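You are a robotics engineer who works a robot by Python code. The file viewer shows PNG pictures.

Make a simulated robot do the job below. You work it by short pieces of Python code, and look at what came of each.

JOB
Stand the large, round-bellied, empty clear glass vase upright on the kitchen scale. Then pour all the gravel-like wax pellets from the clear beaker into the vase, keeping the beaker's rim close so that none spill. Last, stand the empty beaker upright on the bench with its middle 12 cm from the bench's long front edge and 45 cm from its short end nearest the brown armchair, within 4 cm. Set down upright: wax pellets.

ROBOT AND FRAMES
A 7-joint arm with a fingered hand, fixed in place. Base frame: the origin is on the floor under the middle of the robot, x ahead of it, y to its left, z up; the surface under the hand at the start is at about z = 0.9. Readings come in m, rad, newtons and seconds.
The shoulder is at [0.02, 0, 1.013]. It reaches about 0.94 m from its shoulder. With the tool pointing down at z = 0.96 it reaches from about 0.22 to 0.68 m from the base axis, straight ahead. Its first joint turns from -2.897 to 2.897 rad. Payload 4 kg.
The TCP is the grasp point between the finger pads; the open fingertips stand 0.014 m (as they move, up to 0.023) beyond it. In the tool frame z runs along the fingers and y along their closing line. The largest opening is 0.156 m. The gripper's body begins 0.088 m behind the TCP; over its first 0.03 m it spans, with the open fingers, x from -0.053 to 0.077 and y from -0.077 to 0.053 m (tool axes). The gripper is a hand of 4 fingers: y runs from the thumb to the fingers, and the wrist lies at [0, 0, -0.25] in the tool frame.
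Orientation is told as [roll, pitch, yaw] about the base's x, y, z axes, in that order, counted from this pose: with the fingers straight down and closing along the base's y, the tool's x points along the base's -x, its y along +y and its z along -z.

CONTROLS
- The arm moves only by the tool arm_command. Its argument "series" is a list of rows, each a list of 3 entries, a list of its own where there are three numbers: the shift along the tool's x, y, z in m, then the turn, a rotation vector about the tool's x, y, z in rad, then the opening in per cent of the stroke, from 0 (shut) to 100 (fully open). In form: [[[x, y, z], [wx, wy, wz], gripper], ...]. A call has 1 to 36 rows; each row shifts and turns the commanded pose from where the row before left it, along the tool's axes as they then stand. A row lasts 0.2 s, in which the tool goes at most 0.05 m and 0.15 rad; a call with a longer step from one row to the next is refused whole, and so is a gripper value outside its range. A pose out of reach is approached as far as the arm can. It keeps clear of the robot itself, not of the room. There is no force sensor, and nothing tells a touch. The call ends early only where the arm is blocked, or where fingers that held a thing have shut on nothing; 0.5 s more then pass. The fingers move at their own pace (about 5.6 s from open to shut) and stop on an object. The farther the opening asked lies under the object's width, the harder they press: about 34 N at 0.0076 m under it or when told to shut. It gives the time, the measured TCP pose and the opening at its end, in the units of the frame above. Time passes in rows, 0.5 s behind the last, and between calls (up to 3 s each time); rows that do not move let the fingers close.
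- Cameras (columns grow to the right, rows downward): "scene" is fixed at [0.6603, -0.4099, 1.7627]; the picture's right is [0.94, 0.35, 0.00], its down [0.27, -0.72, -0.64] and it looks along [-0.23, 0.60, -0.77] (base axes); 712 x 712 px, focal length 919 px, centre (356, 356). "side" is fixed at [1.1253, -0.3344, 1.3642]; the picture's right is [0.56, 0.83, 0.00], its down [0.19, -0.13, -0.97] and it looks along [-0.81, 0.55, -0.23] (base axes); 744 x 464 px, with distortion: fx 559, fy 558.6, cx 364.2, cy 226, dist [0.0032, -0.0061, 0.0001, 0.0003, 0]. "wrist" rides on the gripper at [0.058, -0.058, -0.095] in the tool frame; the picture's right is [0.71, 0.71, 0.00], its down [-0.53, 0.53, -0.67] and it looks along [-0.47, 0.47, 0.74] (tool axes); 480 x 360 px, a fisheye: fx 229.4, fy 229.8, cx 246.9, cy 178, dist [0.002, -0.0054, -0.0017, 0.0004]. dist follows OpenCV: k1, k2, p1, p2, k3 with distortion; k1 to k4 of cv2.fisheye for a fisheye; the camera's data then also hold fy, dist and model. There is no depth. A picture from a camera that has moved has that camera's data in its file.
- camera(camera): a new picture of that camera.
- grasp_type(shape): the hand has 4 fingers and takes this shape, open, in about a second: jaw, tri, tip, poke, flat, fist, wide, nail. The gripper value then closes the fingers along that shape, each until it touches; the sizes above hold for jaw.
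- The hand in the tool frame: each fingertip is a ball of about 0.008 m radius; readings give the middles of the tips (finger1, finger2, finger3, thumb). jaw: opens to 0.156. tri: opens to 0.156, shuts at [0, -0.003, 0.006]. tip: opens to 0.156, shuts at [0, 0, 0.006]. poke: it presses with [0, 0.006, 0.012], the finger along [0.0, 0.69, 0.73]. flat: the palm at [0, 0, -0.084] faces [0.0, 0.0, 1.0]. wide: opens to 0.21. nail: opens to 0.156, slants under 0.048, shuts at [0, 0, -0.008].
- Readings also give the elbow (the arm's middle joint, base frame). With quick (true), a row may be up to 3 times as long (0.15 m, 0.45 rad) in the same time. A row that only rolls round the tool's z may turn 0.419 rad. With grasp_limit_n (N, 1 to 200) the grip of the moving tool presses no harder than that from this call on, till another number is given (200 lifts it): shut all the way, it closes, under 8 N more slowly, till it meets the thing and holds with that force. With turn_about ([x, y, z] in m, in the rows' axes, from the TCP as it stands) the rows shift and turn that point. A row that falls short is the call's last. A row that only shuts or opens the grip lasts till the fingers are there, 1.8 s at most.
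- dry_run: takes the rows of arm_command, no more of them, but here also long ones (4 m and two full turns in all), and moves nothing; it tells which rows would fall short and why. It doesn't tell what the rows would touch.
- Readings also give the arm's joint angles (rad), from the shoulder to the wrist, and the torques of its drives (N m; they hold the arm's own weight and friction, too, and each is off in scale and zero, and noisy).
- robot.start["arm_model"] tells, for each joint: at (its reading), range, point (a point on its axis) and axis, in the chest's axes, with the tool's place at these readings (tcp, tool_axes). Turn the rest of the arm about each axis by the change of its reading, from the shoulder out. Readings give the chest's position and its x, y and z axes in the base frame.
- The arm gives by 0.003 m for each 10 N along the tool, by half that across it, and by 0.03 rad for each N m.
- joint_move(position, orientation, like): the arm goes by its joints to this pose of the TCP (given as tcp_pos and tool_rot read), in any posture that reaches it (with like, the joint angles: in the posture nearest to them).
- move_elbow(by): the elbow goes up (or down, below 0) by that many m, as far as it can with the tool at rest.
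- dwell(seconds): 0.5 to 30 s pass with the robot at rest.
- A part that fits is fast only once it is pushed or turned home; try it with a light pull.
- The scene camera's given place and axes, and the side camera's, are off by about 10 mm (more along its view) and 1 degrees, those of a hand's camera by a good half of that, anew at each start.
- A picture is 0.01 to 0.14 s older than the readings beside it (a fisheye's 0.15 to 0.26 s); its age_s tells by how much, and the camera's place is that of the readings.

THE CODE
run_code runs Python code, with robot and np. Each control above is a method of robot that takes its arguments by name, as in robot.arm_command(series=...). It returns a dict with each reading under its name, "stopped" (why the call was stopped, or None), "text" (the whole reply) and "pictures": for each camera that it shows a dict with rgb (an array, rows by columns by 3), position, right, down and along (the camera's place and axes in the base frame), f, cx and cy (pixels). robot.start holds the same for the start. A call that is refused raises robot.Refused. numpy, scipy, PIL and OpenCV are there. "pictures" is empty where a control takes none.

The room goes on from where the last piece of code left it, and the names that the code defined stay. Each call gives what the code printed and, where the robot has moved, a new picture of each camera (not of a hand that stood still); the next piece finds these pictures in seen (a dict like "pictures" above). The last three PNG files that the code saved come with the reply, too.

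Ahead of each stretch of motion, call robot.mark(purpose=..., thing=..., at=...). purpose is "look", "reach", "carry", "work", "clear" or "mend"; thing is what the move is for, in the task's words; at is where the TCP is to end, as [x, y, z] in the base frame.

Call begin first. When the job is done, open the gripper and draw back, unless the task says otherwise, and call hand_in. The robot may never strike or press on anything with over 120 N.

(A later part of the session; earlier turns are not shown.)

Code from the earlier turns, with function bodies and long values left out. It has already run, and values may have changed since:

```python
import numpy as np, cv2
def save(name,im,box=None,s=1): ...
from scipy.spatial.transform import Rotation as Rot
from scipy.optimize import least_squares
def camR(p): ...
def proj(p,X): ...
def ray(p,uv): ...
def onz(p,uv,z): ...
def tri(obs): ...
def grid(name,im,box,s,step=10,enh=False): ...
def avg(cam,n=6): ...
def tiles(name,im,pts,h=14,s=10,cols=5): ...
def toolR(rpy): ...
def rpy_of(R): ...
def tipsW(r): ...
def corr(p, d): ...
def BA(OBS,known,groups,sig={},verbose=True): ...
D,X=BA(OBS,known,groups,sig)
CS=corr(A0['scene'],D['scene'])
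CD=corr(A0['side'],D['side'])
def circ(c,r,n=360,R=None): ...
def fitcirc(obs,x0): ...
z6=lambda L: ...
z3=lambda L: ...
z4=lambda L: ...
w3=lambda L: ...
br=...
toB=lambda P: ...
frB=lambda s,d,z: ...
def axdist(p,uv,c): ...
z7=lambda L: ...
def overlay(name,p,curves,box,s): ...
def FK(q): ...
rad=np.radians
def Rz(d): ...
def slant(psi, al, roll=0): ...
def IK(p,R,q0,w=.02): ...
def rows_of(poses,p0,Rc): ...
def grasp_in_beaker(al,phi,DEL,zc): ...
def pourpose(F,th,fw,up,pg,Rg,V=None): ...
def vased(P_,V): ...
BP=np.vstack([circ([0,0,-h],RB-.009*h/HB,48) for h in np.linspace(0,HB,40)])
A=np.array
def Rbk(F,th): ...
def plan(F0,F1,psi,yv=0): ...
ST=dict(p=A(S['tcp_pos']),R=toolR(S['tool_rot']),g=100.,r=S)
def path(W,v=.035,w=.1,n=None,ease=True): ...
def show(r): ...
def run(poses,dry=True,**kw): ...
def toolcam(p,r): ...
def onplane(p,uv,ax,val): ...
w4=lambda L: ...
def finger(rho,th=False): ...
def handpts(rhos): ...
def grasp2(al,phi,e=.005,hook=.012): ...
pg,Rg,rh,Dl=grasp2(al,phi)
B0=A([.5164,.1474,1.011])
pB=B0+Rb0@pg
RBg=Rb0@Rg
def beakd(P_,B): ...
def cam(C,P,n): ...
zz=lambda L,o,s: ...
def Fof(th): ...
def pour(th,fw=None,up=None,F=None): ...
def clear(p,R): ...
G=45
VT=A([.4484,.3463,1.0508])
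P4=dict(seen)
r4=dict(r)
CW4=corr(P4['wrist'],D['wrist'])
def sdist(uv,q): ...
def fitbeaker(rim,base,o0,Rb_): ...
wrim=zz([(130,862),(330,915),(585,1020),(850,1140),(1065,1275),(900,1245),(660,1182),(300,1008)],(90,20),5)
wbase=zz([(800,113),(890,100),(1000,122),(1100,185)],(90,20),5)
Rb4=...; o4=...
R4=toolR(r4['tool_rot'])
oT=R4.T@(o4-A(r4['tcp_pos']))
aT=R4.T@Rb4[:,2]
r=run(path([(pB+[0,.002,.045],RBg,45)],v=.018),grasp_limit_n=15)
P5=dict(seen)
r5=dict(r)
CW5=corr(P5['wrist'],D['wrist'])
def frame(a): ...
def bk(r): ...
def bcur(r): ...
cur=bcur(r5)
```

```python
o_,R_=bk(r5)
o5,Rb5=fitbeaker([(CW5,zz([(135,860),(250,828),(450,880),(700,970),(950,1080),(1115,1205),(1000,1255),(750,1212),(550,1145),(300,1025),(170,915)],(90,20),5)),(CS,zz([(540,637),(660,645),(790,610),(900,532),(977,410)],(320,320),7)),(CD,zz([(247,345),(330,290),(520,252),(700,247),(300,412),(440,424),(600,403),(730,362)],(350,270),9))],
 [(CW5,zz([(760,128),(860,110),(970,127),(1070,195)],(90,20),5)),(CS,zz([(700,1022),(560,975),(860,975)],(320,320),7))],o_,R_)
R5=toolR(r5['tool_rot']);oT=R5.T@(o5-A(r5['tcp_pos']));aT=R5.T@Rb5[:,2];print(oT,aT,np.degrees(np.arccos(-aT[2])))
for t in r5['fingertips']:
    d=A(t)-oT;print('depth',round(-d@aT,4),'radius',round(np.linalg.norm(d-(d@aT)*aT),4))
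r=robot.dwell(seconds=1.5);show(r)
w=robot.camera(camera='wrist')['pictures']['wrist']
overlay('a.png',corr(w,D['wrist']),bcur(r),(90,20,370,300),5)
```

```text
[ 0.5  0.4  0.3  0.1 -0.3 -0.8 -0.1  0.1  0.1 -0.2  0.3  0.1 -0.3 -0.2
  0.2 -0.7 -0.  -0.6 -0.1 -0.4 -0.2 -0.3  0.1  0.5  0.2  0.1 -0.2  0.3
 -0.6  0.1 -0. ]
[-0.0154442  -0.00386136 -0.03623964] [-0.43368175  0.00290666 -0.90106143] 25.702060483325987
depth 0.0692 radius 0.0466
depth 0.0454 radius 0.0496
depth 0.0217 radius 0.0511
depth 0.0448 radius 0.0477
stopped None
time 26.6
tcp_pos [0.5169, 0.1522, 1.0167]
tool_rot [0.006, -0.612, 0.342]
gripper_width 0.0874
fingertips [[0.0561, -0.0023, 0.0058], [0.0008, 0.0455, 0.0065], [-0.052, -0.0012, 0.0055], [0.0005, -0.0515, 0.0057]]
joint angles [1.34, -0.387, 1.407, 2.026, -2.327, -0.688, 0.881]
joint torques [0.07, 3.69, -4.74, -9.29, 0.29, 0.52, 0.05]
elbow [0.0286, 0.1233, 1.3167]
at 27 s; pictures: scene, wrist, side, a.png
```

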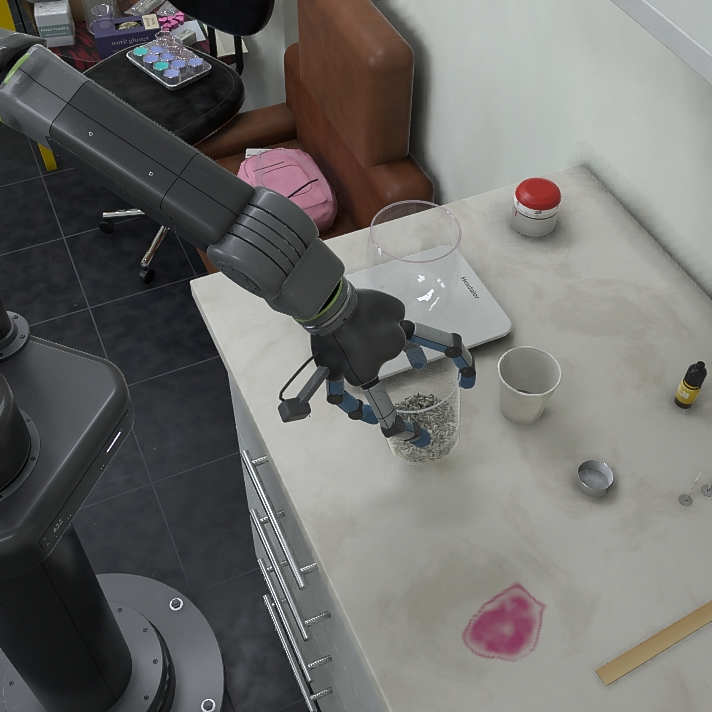

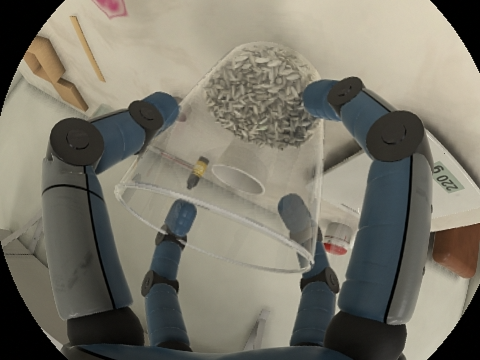

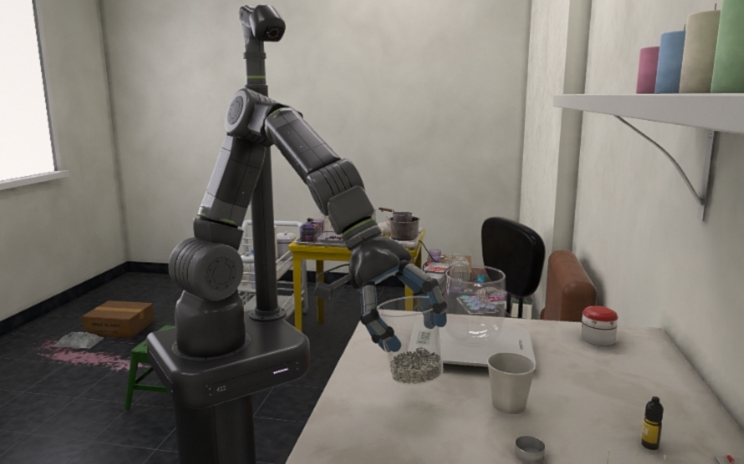

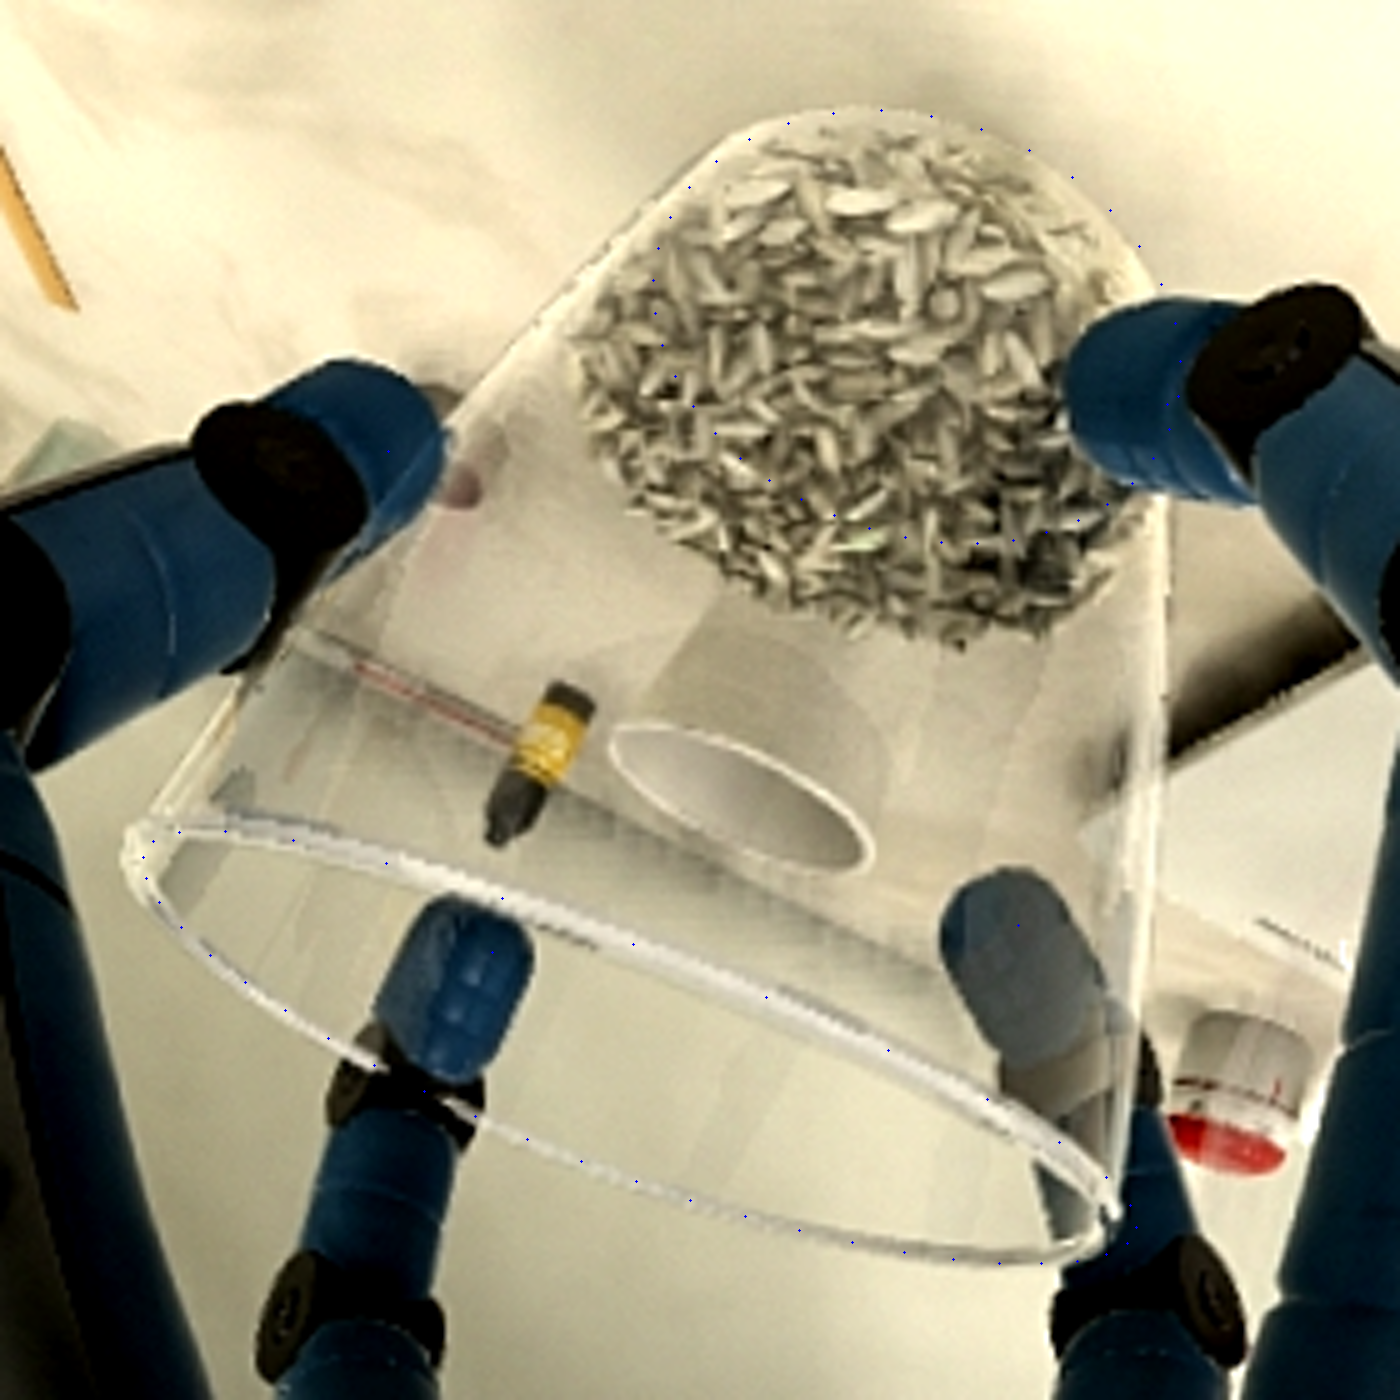

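```python
def setgrasp(phi):
    far=A([-1.,0,0]);far-=(far@aT)*aT;far/=np.linalg.norm(far)
    sd_=np.cross(far,aT);sd_*=np.sign(-sd_[1])
    x=np.cos(rad(phi))*sd_+np.sin(rad(phi))*far
    RbT=np.c_[x,np.cross(aT,x),aT]
    return -RbT.T@oT,RbT.T
HP=handpts([.056,.046,.052,.0515])
def clear2(p,R,pg,Rg):
    Rb=R@Rg.T;ob=p-Rb@pg
    dh=vased(p+HP[:,:3]@R.T,VT)-HP[:,3];db=vased(ob+BP[::3]@Rb.T,VT).min()
    return min(dh.min(),db),('b' if db<dh.min() else int(dh.argmin()))
for ph in(40,45,50):
  pg_,Rg_=setgrasp(ph);print(ph)
  for fw in(-.028,-.02,-.01,0):
    out=[]
    for th in(70,80,90,100,110,115,120,125,130,140):
        for up in np.arange(.07,-.02,-.001):
            c,k=clear2(*pourpose(-60,th,fw,up,pg_,Rg_,VT)[:2],pg_,Rg_)
            if c<.004:break
        out.append(f"{th}:{up*1000:.0f}({k})")
    print('   ',fw,*out)
print(pg,Rg,setgrasp(40))
R5=toolR(r['tool_rot']);Q=A(r['tcp_pos'])+HP[:,:3]@R5.T
overlay('b.png',cam(CS,seen,'scene'),[Q],(260,280,490,480),5)
```

```text
40
    -0.028 70:11(b) 80:7(b) 90:3(b) 100:3(81) 110:4(78) 115:7(110) 120:13(110) 125:19(110) 130:25(110) 140:42(134)
    -0.02 70:13(b) 80:8(85) 90:6(83) 100:6(81) 110:7(79) 115:7(55) 120:13(110) 125:19(110) 130:25(110) 140:37(110)
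    -0.01 70:16(93) 80:10(87) 90:7(83) 100:7(81) 110:8(79) 115:9(55) 120:13(55) 125:16(55) 130:20(110) 140:34(110)
    0 70:20(95) 80:12(95) 90:8(83) 100:7(81) 110:8(81) 115:9(55) 120:13(55) 125:16(55) 130:19(55) 140:26(55)
45
    -0.028 70:11(b) 80:7(b) 90:4(63) 100:4(63) 110:5(62) 115:5(110) 120:12(110) 125:18(110) 130:24(110) 140:39(133)
    -0.02 70:13(b) 80:7(b) 90:4(63) 100:4(63) 110:5(55) 115:8(55) 120:11(55) 125:17(110) 130:23(110) 140:36(110)
    -0.01 70:16(b) 80:8(b) 90:3(63) 100:2(63) 110:8(55) 115:11(55) 120:15(55) 125:18(55) 130:21(55) 140:31(110)
    0 70:18(b) 80:9(95) 90:3(85) 100:3(55) 110:10(55) 115:13(55) 120:16(55) 125:19(55) 130:22(55) 140:28(55)
50
    -0.028 70:11(b) 80:8(63) 90:8(63) 100:7(63) 110:7(63) 115:8(63) 120:10(110) 125:16(110) 130:23(110) 140:37(133)
    -0.02 70:13(b) 80:7(b) 90:7(63) 100:6(63) 110:6(63) 115:6(63) 120:9(55) 125:15(110) 130:21(109) 140:35(109)
    -0.01 70:16(b) 80:8(b) 90:4(63) 100:4(63) 110:9(55) 115:13(55) 120:16(55) 125:18(55) 130:21(55) 140:28(51)
    0 70:18(b) 80:9(b) 90:3(63) 100:6(55) 110:12(55) 115:15(55) 120:18(55) 125:21(55) 130:24(55) 140:30(55)
[ 0.00100181  0.00119391 -0.03984331] [[-0.52654078 -0.76604444  0.36868783]
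 [-0.62750687  0.64278761  0.43938504]
 [-0.57357644  0.         -0.81915204]] (array([-0.00189387,  0.00393201, -0.03934079]), array([[-0.57919413, -0.7669397 ,  0.2762927 ],
       [-0.69025669,  0.64171259,  0.33429127],
       [-0.43368175,  0.00290666, -0.90106143]]))
at 27 s; pictures: b.png
```

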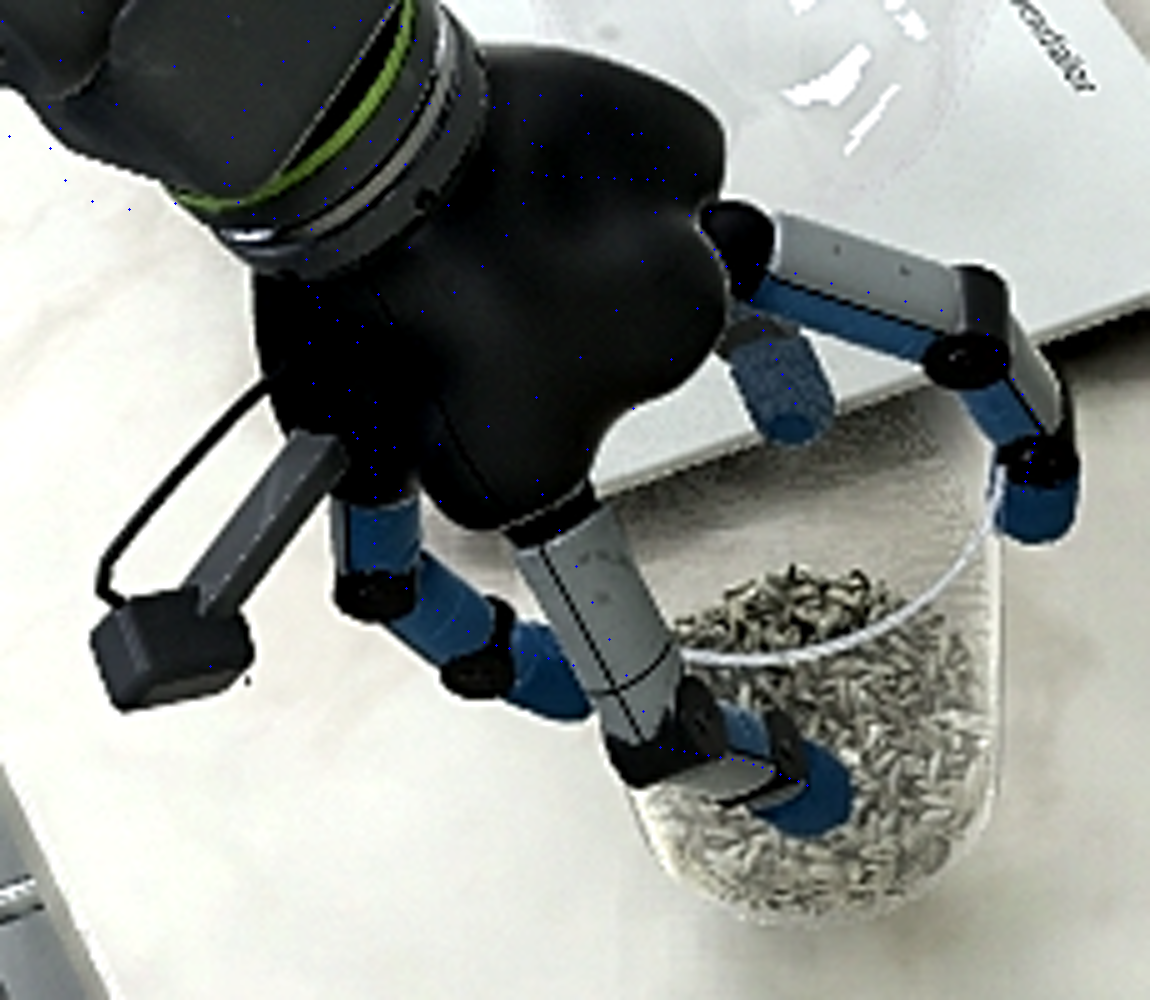

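```python
phi=42;pg,Rg=setgrasp(phi)
def Fof(th): return np.interp(th,[60,130],[-50,-68])
def pour(th,fw=None,up=None,F=None,lat=0):
    fw=np.interp(th,[60,90,110,130,140],[-.024,-.017,-.015,-.011,-.007]) if fw is None else fw
    up=np.interp(th,[60,70,80,90,100,110,120,130,140],[.028,.019,.013,.010,.010,.011,.017,.025,.036]) if up is None else up
    return pourpose(Fof(th) if F is None else F,th,fw,up,pg,Rg,VT)[:2]
Rb_now=ST['R']@Rg.T;print('lip azimuth now',np.degrees(np.arctan2(Rb_now[1,0],Rb_now[0,0])))
carry=[(A([.512,.17,1.10]),Rbk(-28,2)@Rg,G),(A([.48,.245,1.155]),Rbk(-34,12)@Rg,G),(A([.425,.35,1.158]),Rbk(-44,38)@Rg,G),(*pour(60),G)]
ps=path(carry,v=.025,w=.08)
cl=[clear(p,R) for p,R,g in ps]
for (p,R,g),c in zip(ps,cl):print(p.round(3),c,toB(p-.25*R[:,2]).round(3))
L=ps+[(*pour(t),G) for t in range(70,141,10)]
for p,R,g in L[len(ps):]:print(p.round(3),clear(p,R),(p-.25*R[:,2]).round(3))
t=robot.dry_run(series=rows_of(L,ST['p'],ST['R']))['text'];print(t)
if t.startswith('every') and min(min(c[:2]) for c in cl)>.007:
    robot.mark(purpose='carry',thing='clear beaker with wax pellets',at=[float(x) for x in pour(60)[0]])
    r=run(ps)
```

```text
lip azimuth now -28.471571641914384
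[0.518 0.15  1.023] (0.0779, 0.1126, 9) [0.302 0.014 1.23 ]
[0.518 0.151 1.037] (0.0792, 0.1126, 7) [0.304 0.019 1.247]
[0.517 0.154 1.056] (0.0801, 0.1105, 5) [0.306 0.028 1.272]
[0.515 0.161 1.079] (0.0808, 0.1049, 2) [0.307 0.042 1.302]
[0.512 0.169 1.099] (0.0844, 0.0973, 2) [0.306 0.054 1.326]
[0.508 0.182 1.117] (0.0888, 0.0845, 4) [0.3   0.066 1.348]
[0.5   0.201 1.134] (0.0897, 0.065, 6) [0.287 0.077 1.367]
[0.49  0.223 1.148] (0.0926, 0.0489, 9) [0.273 0.088 1.382]
[0.481 0.243 1.155] (0.0931, 0.0416, 12) [0.261 0.097 1.39 ]
[0.472 0.261 1.156] (0.086, 0.0372, 15) [0.253 0.105 1.392]
[0.463 0.278 1.157] (0.0831, 0.032, 19) [0.247 0.112 1.392]
[0.453 0.296 1.157] (0.0837, 0.0265, 23) [0.242 0.119 1.392]
[0.444 0.313 1.158] (0.0781, 0.0264, 27) [0.239 0.126 1.39 ]
[0.435 0.329 1.158] (0.0721, 0.0291, 32) [0.238 0.131 1.387]
[0.428 0.345 1.158] (0.069, 0.0292, 36) [0.237 0.136 1.382]
[0.421 0.359 1.157] (0.066, 0.0264, 41) [0.238 0.14  1.374]
[0.415 0.372 1.15 ] (0.0577, 0.024, 45) [0.239 0.142 1.36 ]
[0.409 0.384 1.14 ] (0.0448, 0.0271, 49) [0.24  0.144 1.341]
[0.404 0.396 1.126] (0.0299, 0.025, 54) [0.241 0.146 1.317]
[0.401 0.405 1.114] (0.0205, 0.0201, 57) [0.241 0.147 1.298]
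[0.399 0.41  1.106] (0.0172, 0.0156, 59) [0.242 0.147 1.284]
[0.398 0.412 1.102] (0.0163, 0.013, 60) [0.242 0.148 1.277]
[0.406 0.409 1.103] (0.0124, 0.0098, 70) [0.455 0.211 1.248]
[0.414 0.403 1.106] (0.0099, 0.0092, 80) [0.467 0.185 1.216]
[0.422 0.396 1.111] (0.0089, 0.0118, 90) [0.473 0.162 1.183]
[0.429 0.388 1.117] (0.009, 0.0175, 100) [0.475 0.145 1.148]
[0.436 0.379 1.122] (0.0082, 0.0238, 110) [0.472 0.132 1.113]
[0.443 0.368 1.131] (0.0072, 0.0316, 120) [0.465 0.124 1.08 ]
[0.449 0.356 1.139] (0.0077, 0.0377, 130) [0.455 0.123 1.05 ]
[0.454 0.342 1.149] (0.0078, 0.0464, 140) [0.454 0.127 1.023]
every row is in reach
fingertips at the last pose, as now bent (base frame): [[0.42, 0.326, 1.19], [0.491, 0.336, 1.174], [0.481, 0.371, 1.113], [0.411, 0.364, 1.127]]
stopped None
time 31.5
tcp_pos [0.3973, 0.4141, 1.1001]
tool_rot [0.746, 0.312, -0.092]
gripper_width 0.087
fingertips [[0.0545, -0.0048, 0.0067], [0.0005, 0.0434, 0.0058], [-0.0528, -0.0041, 0.0054], [-0.0001, -0.0531, 0.0058]]
joint angles [1.709, -0.524, 1.885, 1.536, -1.847, -1.536, 1.871]
joint torques [-0.55, 11.5, -5.67, -8.14, 1.04, -0.07, 0.08]
elbow [0.077, 0.167, 1.2904]
22 rows; err [-0.0008  0.0017 -0.0021] [0.0008 0.0017 0.0006]
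at 32 s; pictures: scene, wrist, side
```

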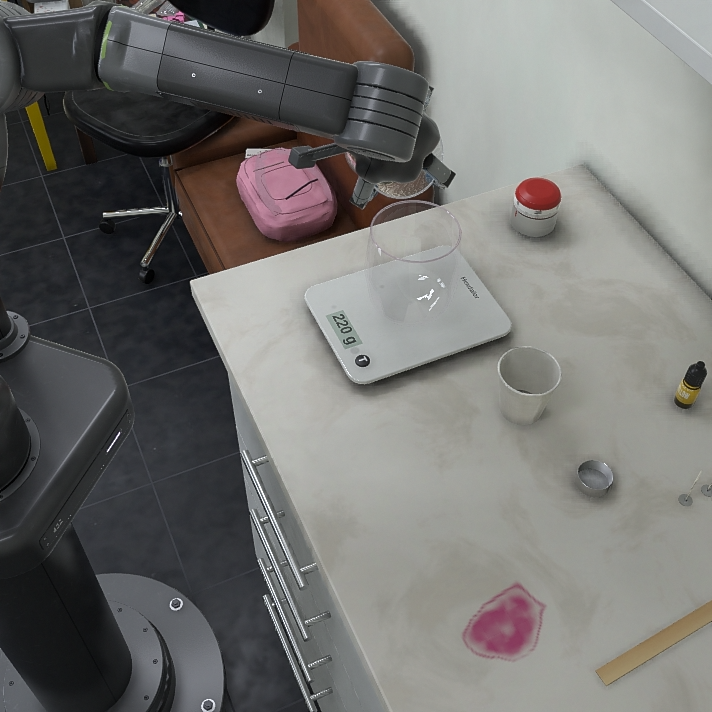

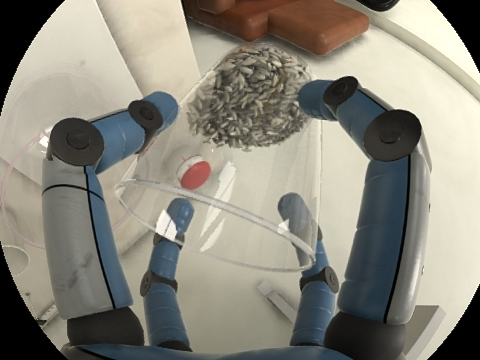

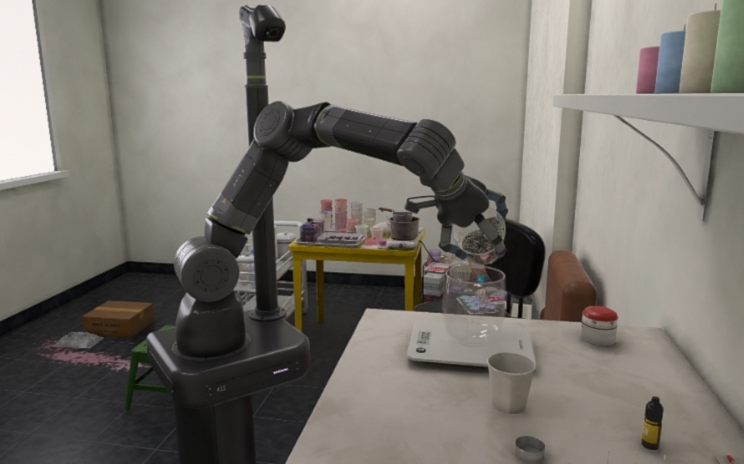

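```python
def look(r,Pn=None):
    Pn=seen if Pn is None else Pn
    cur=bcur(r)+[circ(VT,.0507,40)]
    overlay('a.png',corr(Pn['wrist'],D['wrist']),cur,(0,20,350,300),4)
    overlay('b.png',cam(CS,Pn,'scene'),cur,(310,120,500,360),5)
    overlay('c.png',cam(CD,Pn,'side'),cur,(410,180,540,350),8)
P6=dict(seen);r6=dict(r);look(r)
```

```text
at 32 s; pictures: a.png, b.png, c.png
```

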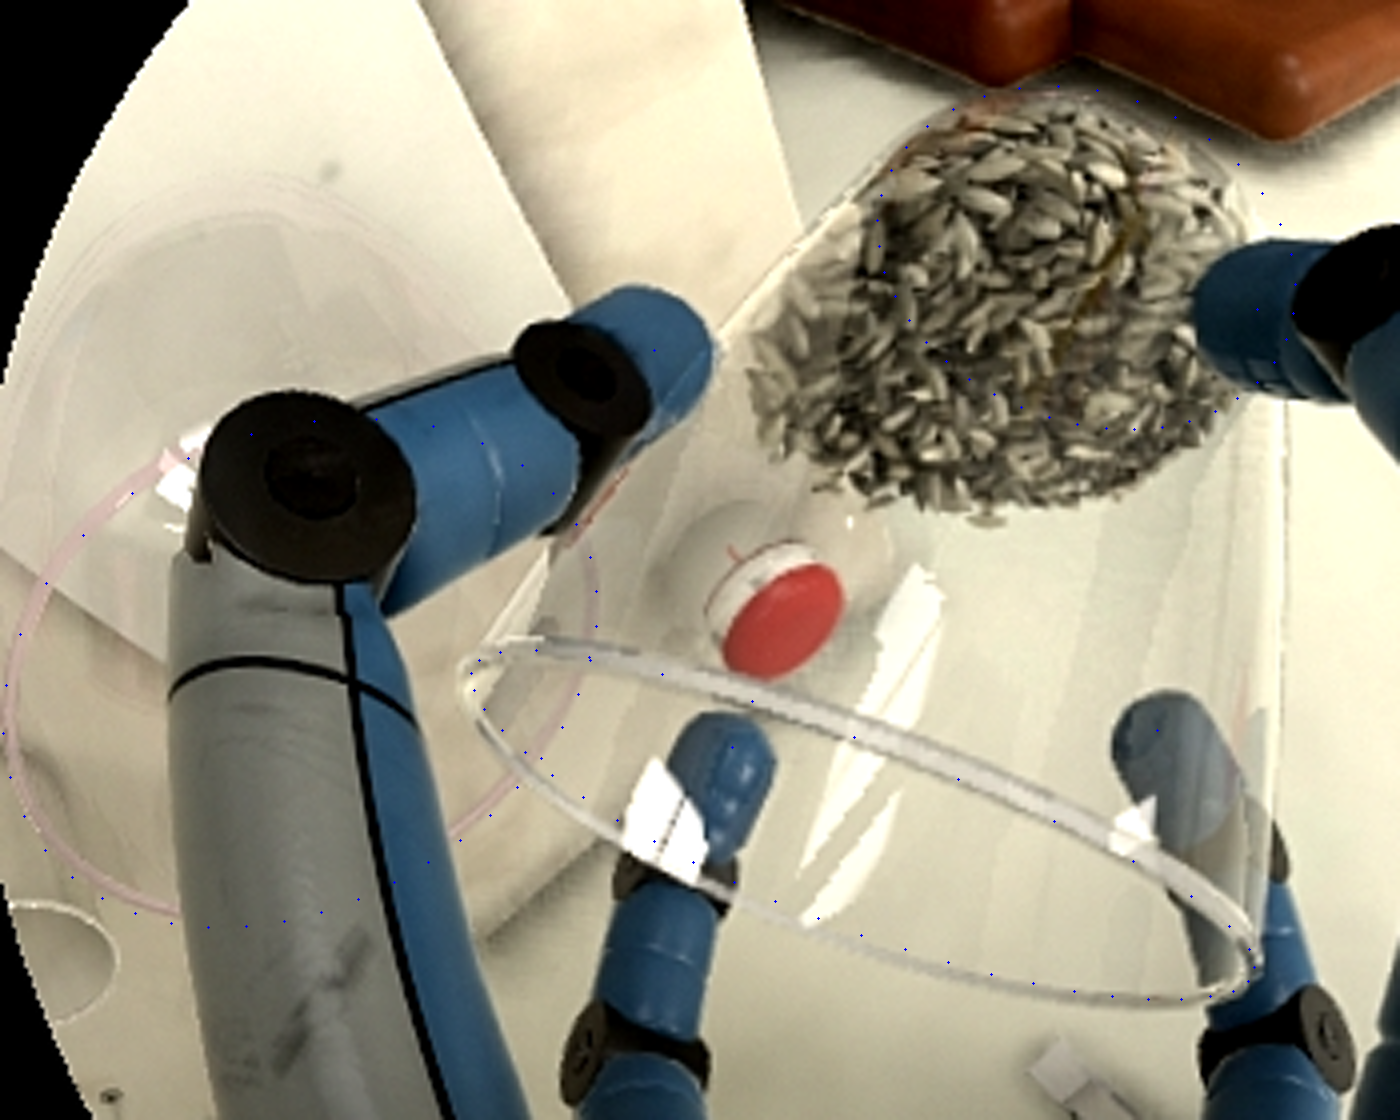

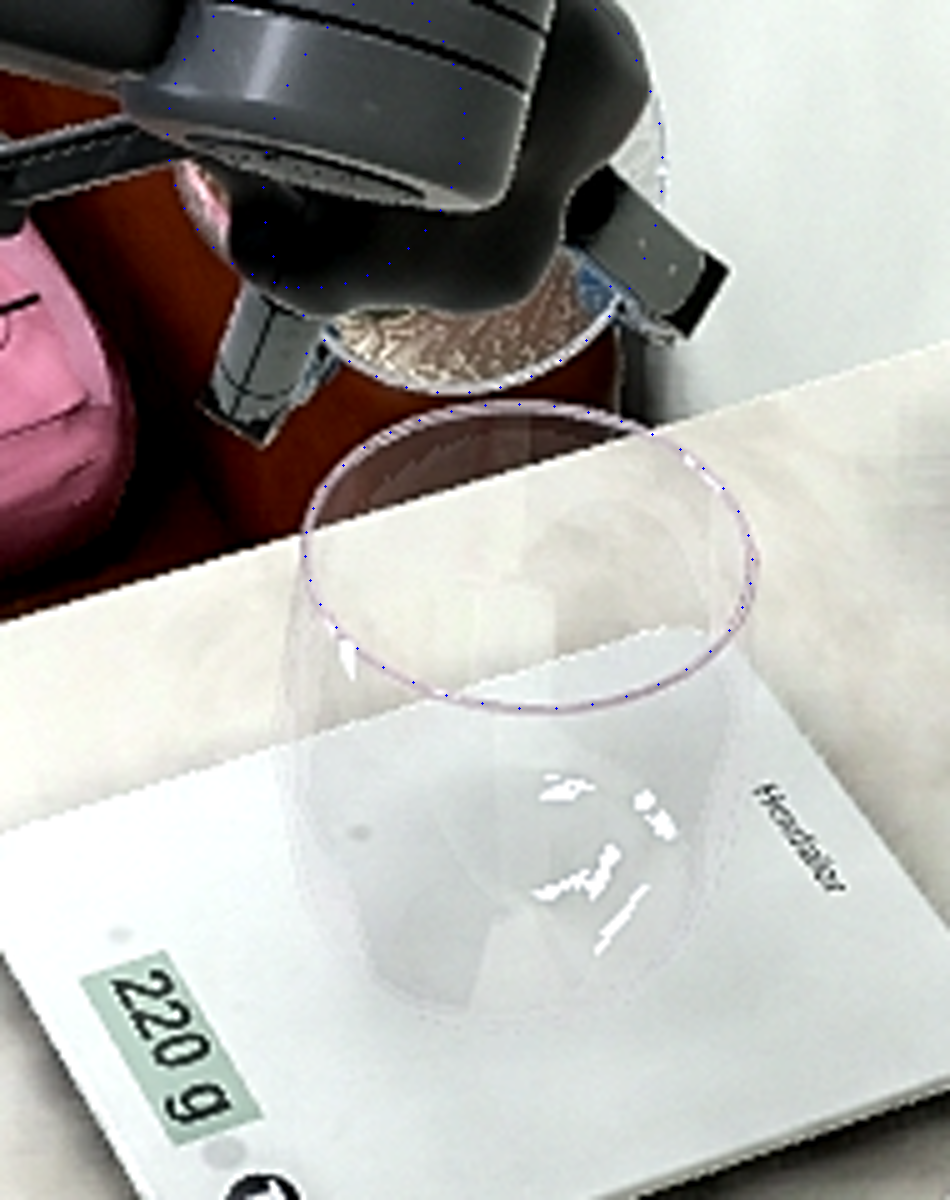

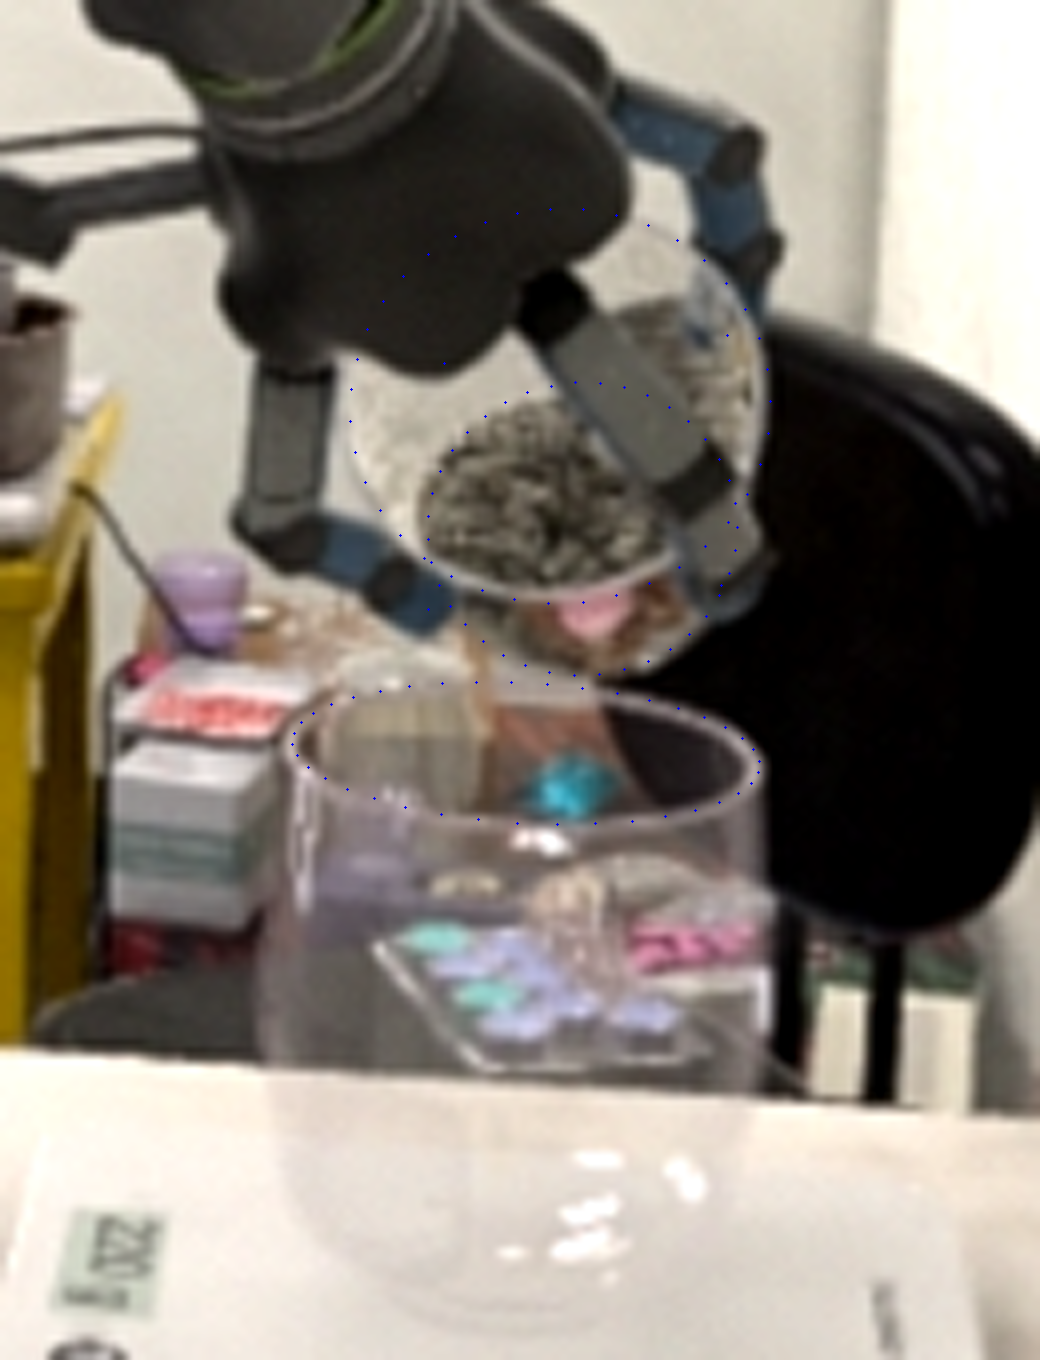

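```python
oT=oT+A([-.001,-.0012,0]);pg,Rg=setgrasp(phi);HP=handpts([.0545,.0435,.053,.053])
off=A([.0007,-.0015,.0015])
def tilt(ths): return [(pour(t)[0]+off,pour(t)[1],G) for t in ths]
robot.mark(purpose='work',thing='pour the wax pellets from the clear beaker into the vase',at=[float(x) for x in pour(125)[0]])
ths=[61.5,64,67,70,73,76,78.5,81,83,85,86.5,88]
print([clear(*pour(t)) for t in ths])
r=run(tilt(ths))
Pn={c:robot.camera(camera=c)['pictures'][c] for c in('scene','side','wrist')};look(r,Pn)
```

```text
[(0.0168, 0.0126, 62), (0.0161, 0.0118, 64), (0.0147, 0.0108, 67), (0.0133, 0.0098, 70), (0.0126, 0.0096, 73), (0.0118, 0.0094, 76), (0.0112, 0.0093, 79), (0.0108, 0.0094, 81), (0.0107, 0.0099, 83), (0.0107, 0.0104, 85), (0.0105, 0.0108, 87), (0.0104, 0.0112, 88)]
stopped None
time 34.7
tcp_pos [0.4201, 0.3986, 1.113]
tool_rot [1.166, 0.628, -0.024]
gripper_width 0.087
fingertips [[0.0545, -0.0048, 0.0067], [0.0005, 0.0434, 0.0058], [-0.0528, -0.0041, 0.0054], [-0.0001, -0.0531, 0.0058]]
joint angles [1.969, -0.522, 2.079, 1.689, -1.473, -1.663, 1.833]
joint torques [0.65, 12.8, -4.58, -8.33, 1.19, -0.36, 0.16]
elbow [0.119, 0.1526, 1.2864]
12 rows; err [-0.0005  0.002   0.0003] [ 0.0004  0.0001 -0.0005]
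at 35 s; pictures: scene, wrist, side, a.png, b.png, c.png
```

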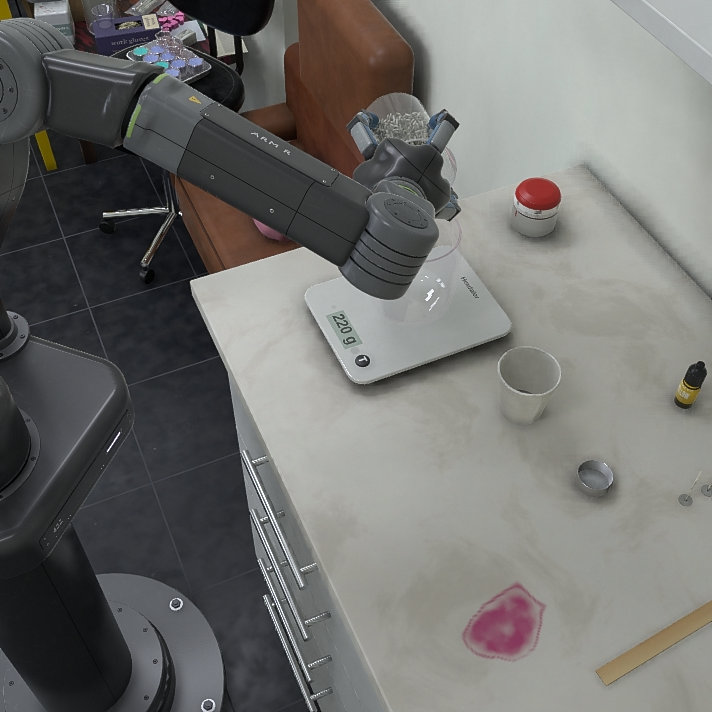

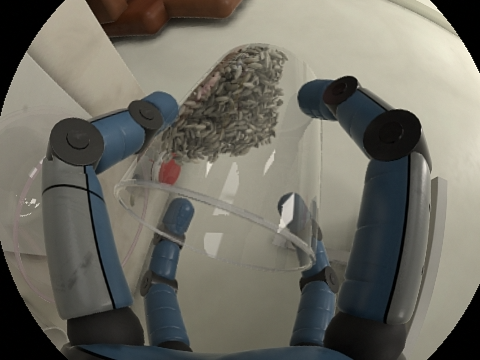

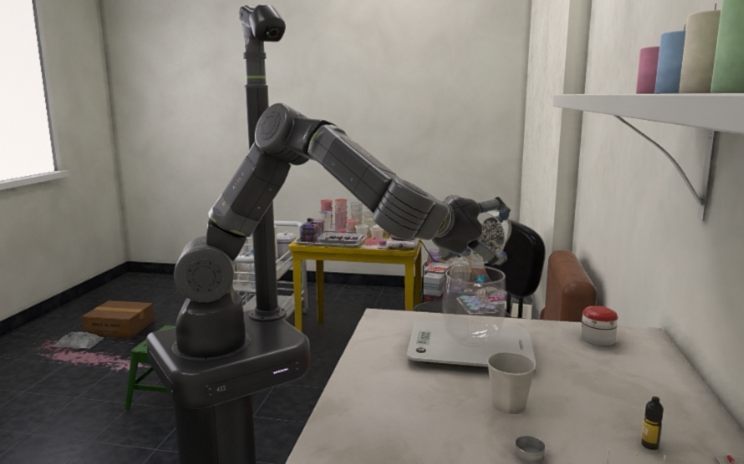

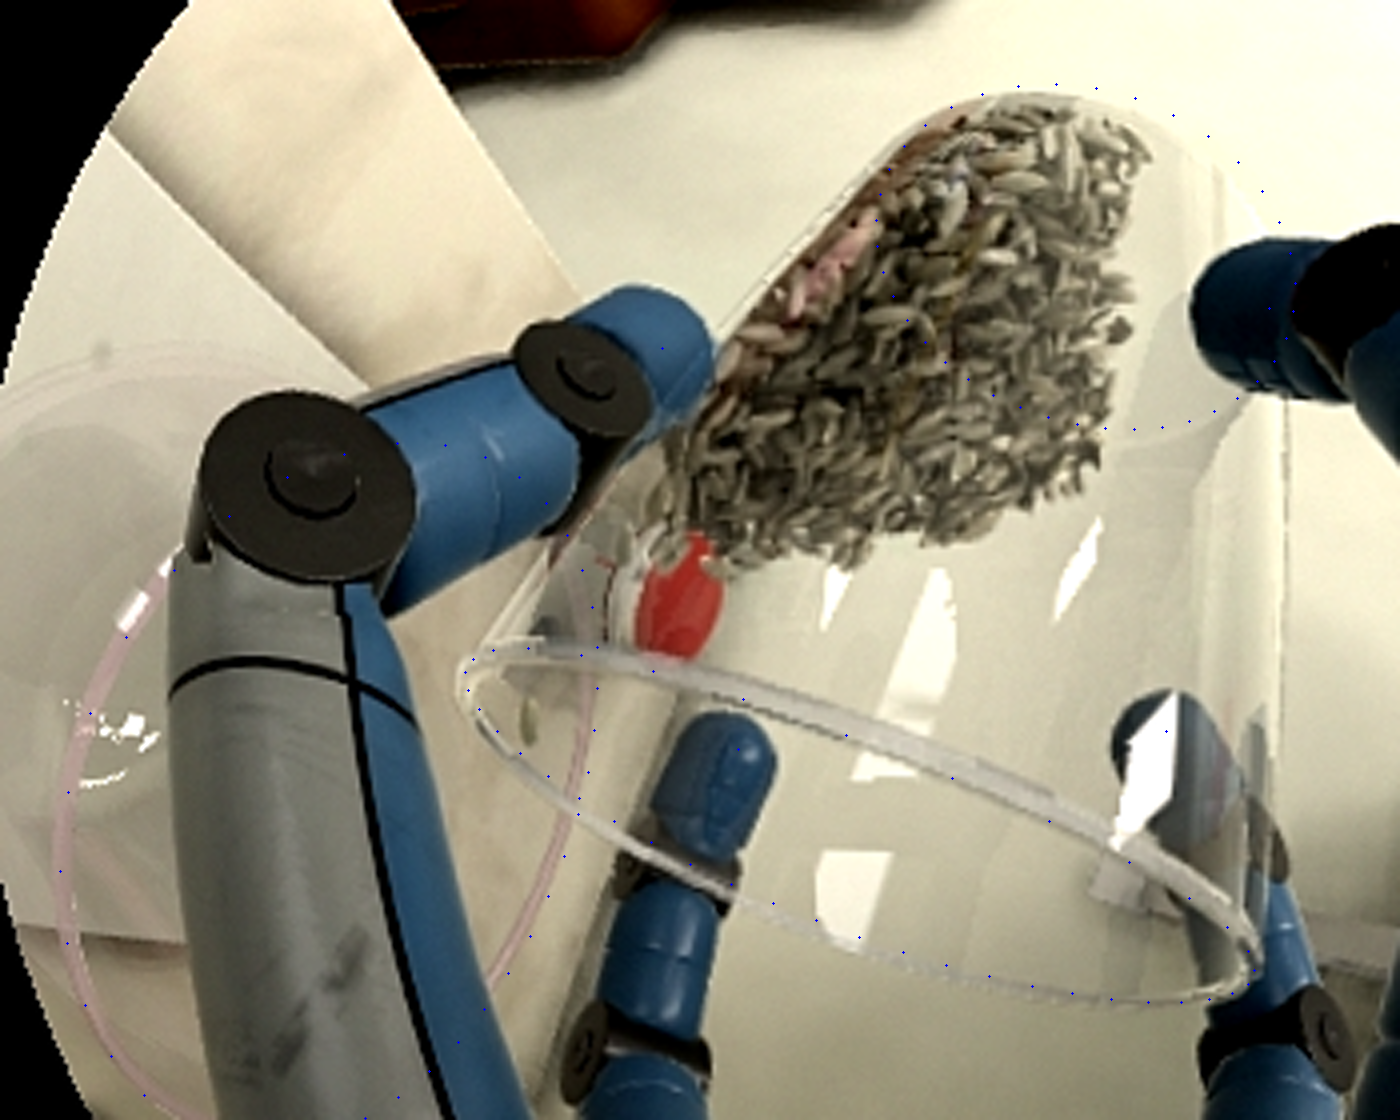

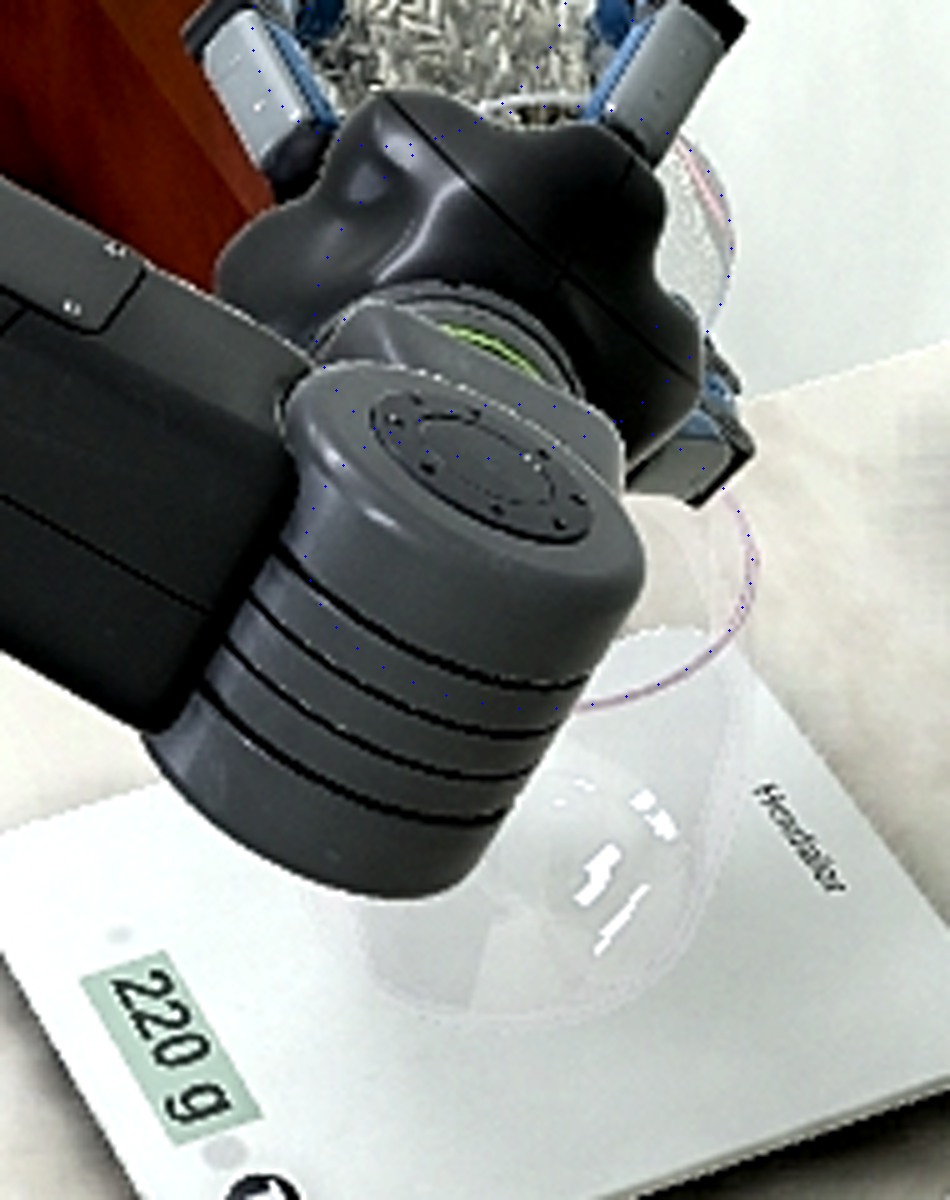

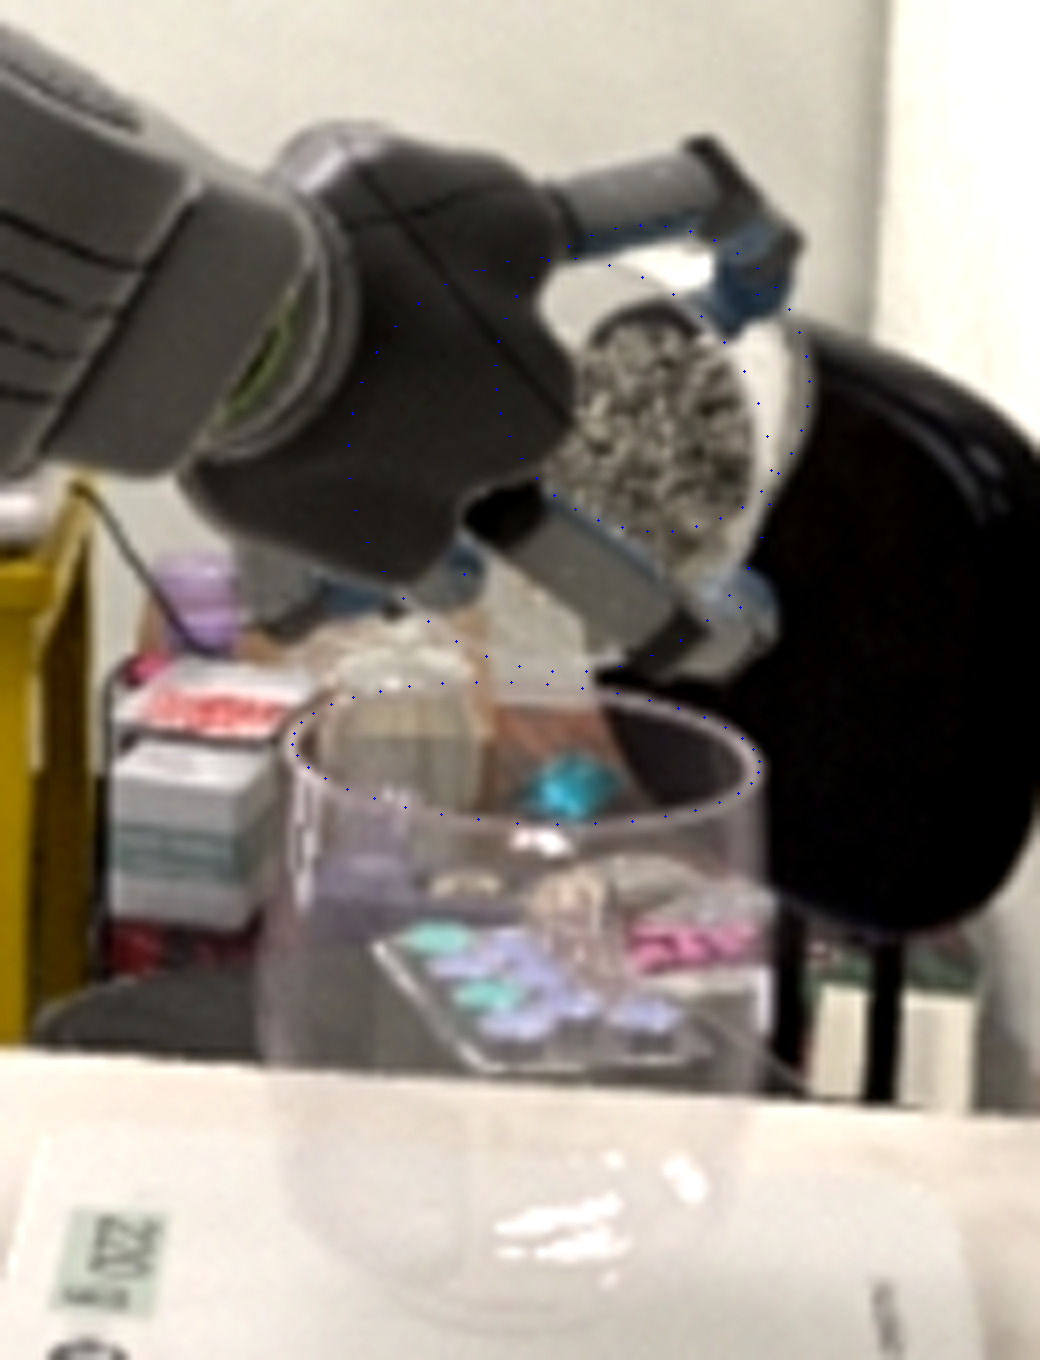

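```python
off=A([.0007,-.0018,.0005])
r=run(tilt(np.r_[np.arange(89,97,1.),np.arange(96.8,106.1,.8)]))
Pn={c:robot.camera(camera=c)['pictures'][c] for c in('scene','side','wrist')};look(r,Pn)
```

```text
stopped None
time 40.5
tcp_pos [0.4333, 0.3826, 1.1216]
tool_rot [1.521, 0.769, 0.133]
gripper_width 0.0858
fingertips [[0.0534, -0.0016, 0.0056], [0.0006, 0.0447, 0.0065], [-0.052, -0.0027, 0.0055], [-0.001, -0.052, 0.0054]]
joint angles [2.089, -0.553, 2.187, 1.794, -1.218, -1.78, 1.812]
joint torques [0.54, 13.19, -4.8, -7.93, 1.1, -0.63, 0.11]
elbow [0.1403, 0.1475, 1.2794]
20 rows; err [-0.0005  0.0009 -0.0003] [-0.0004 -0.0028  0.0049]
at 41 s; pictures: scene, wrist, side, a.png, b.png, c.png
```

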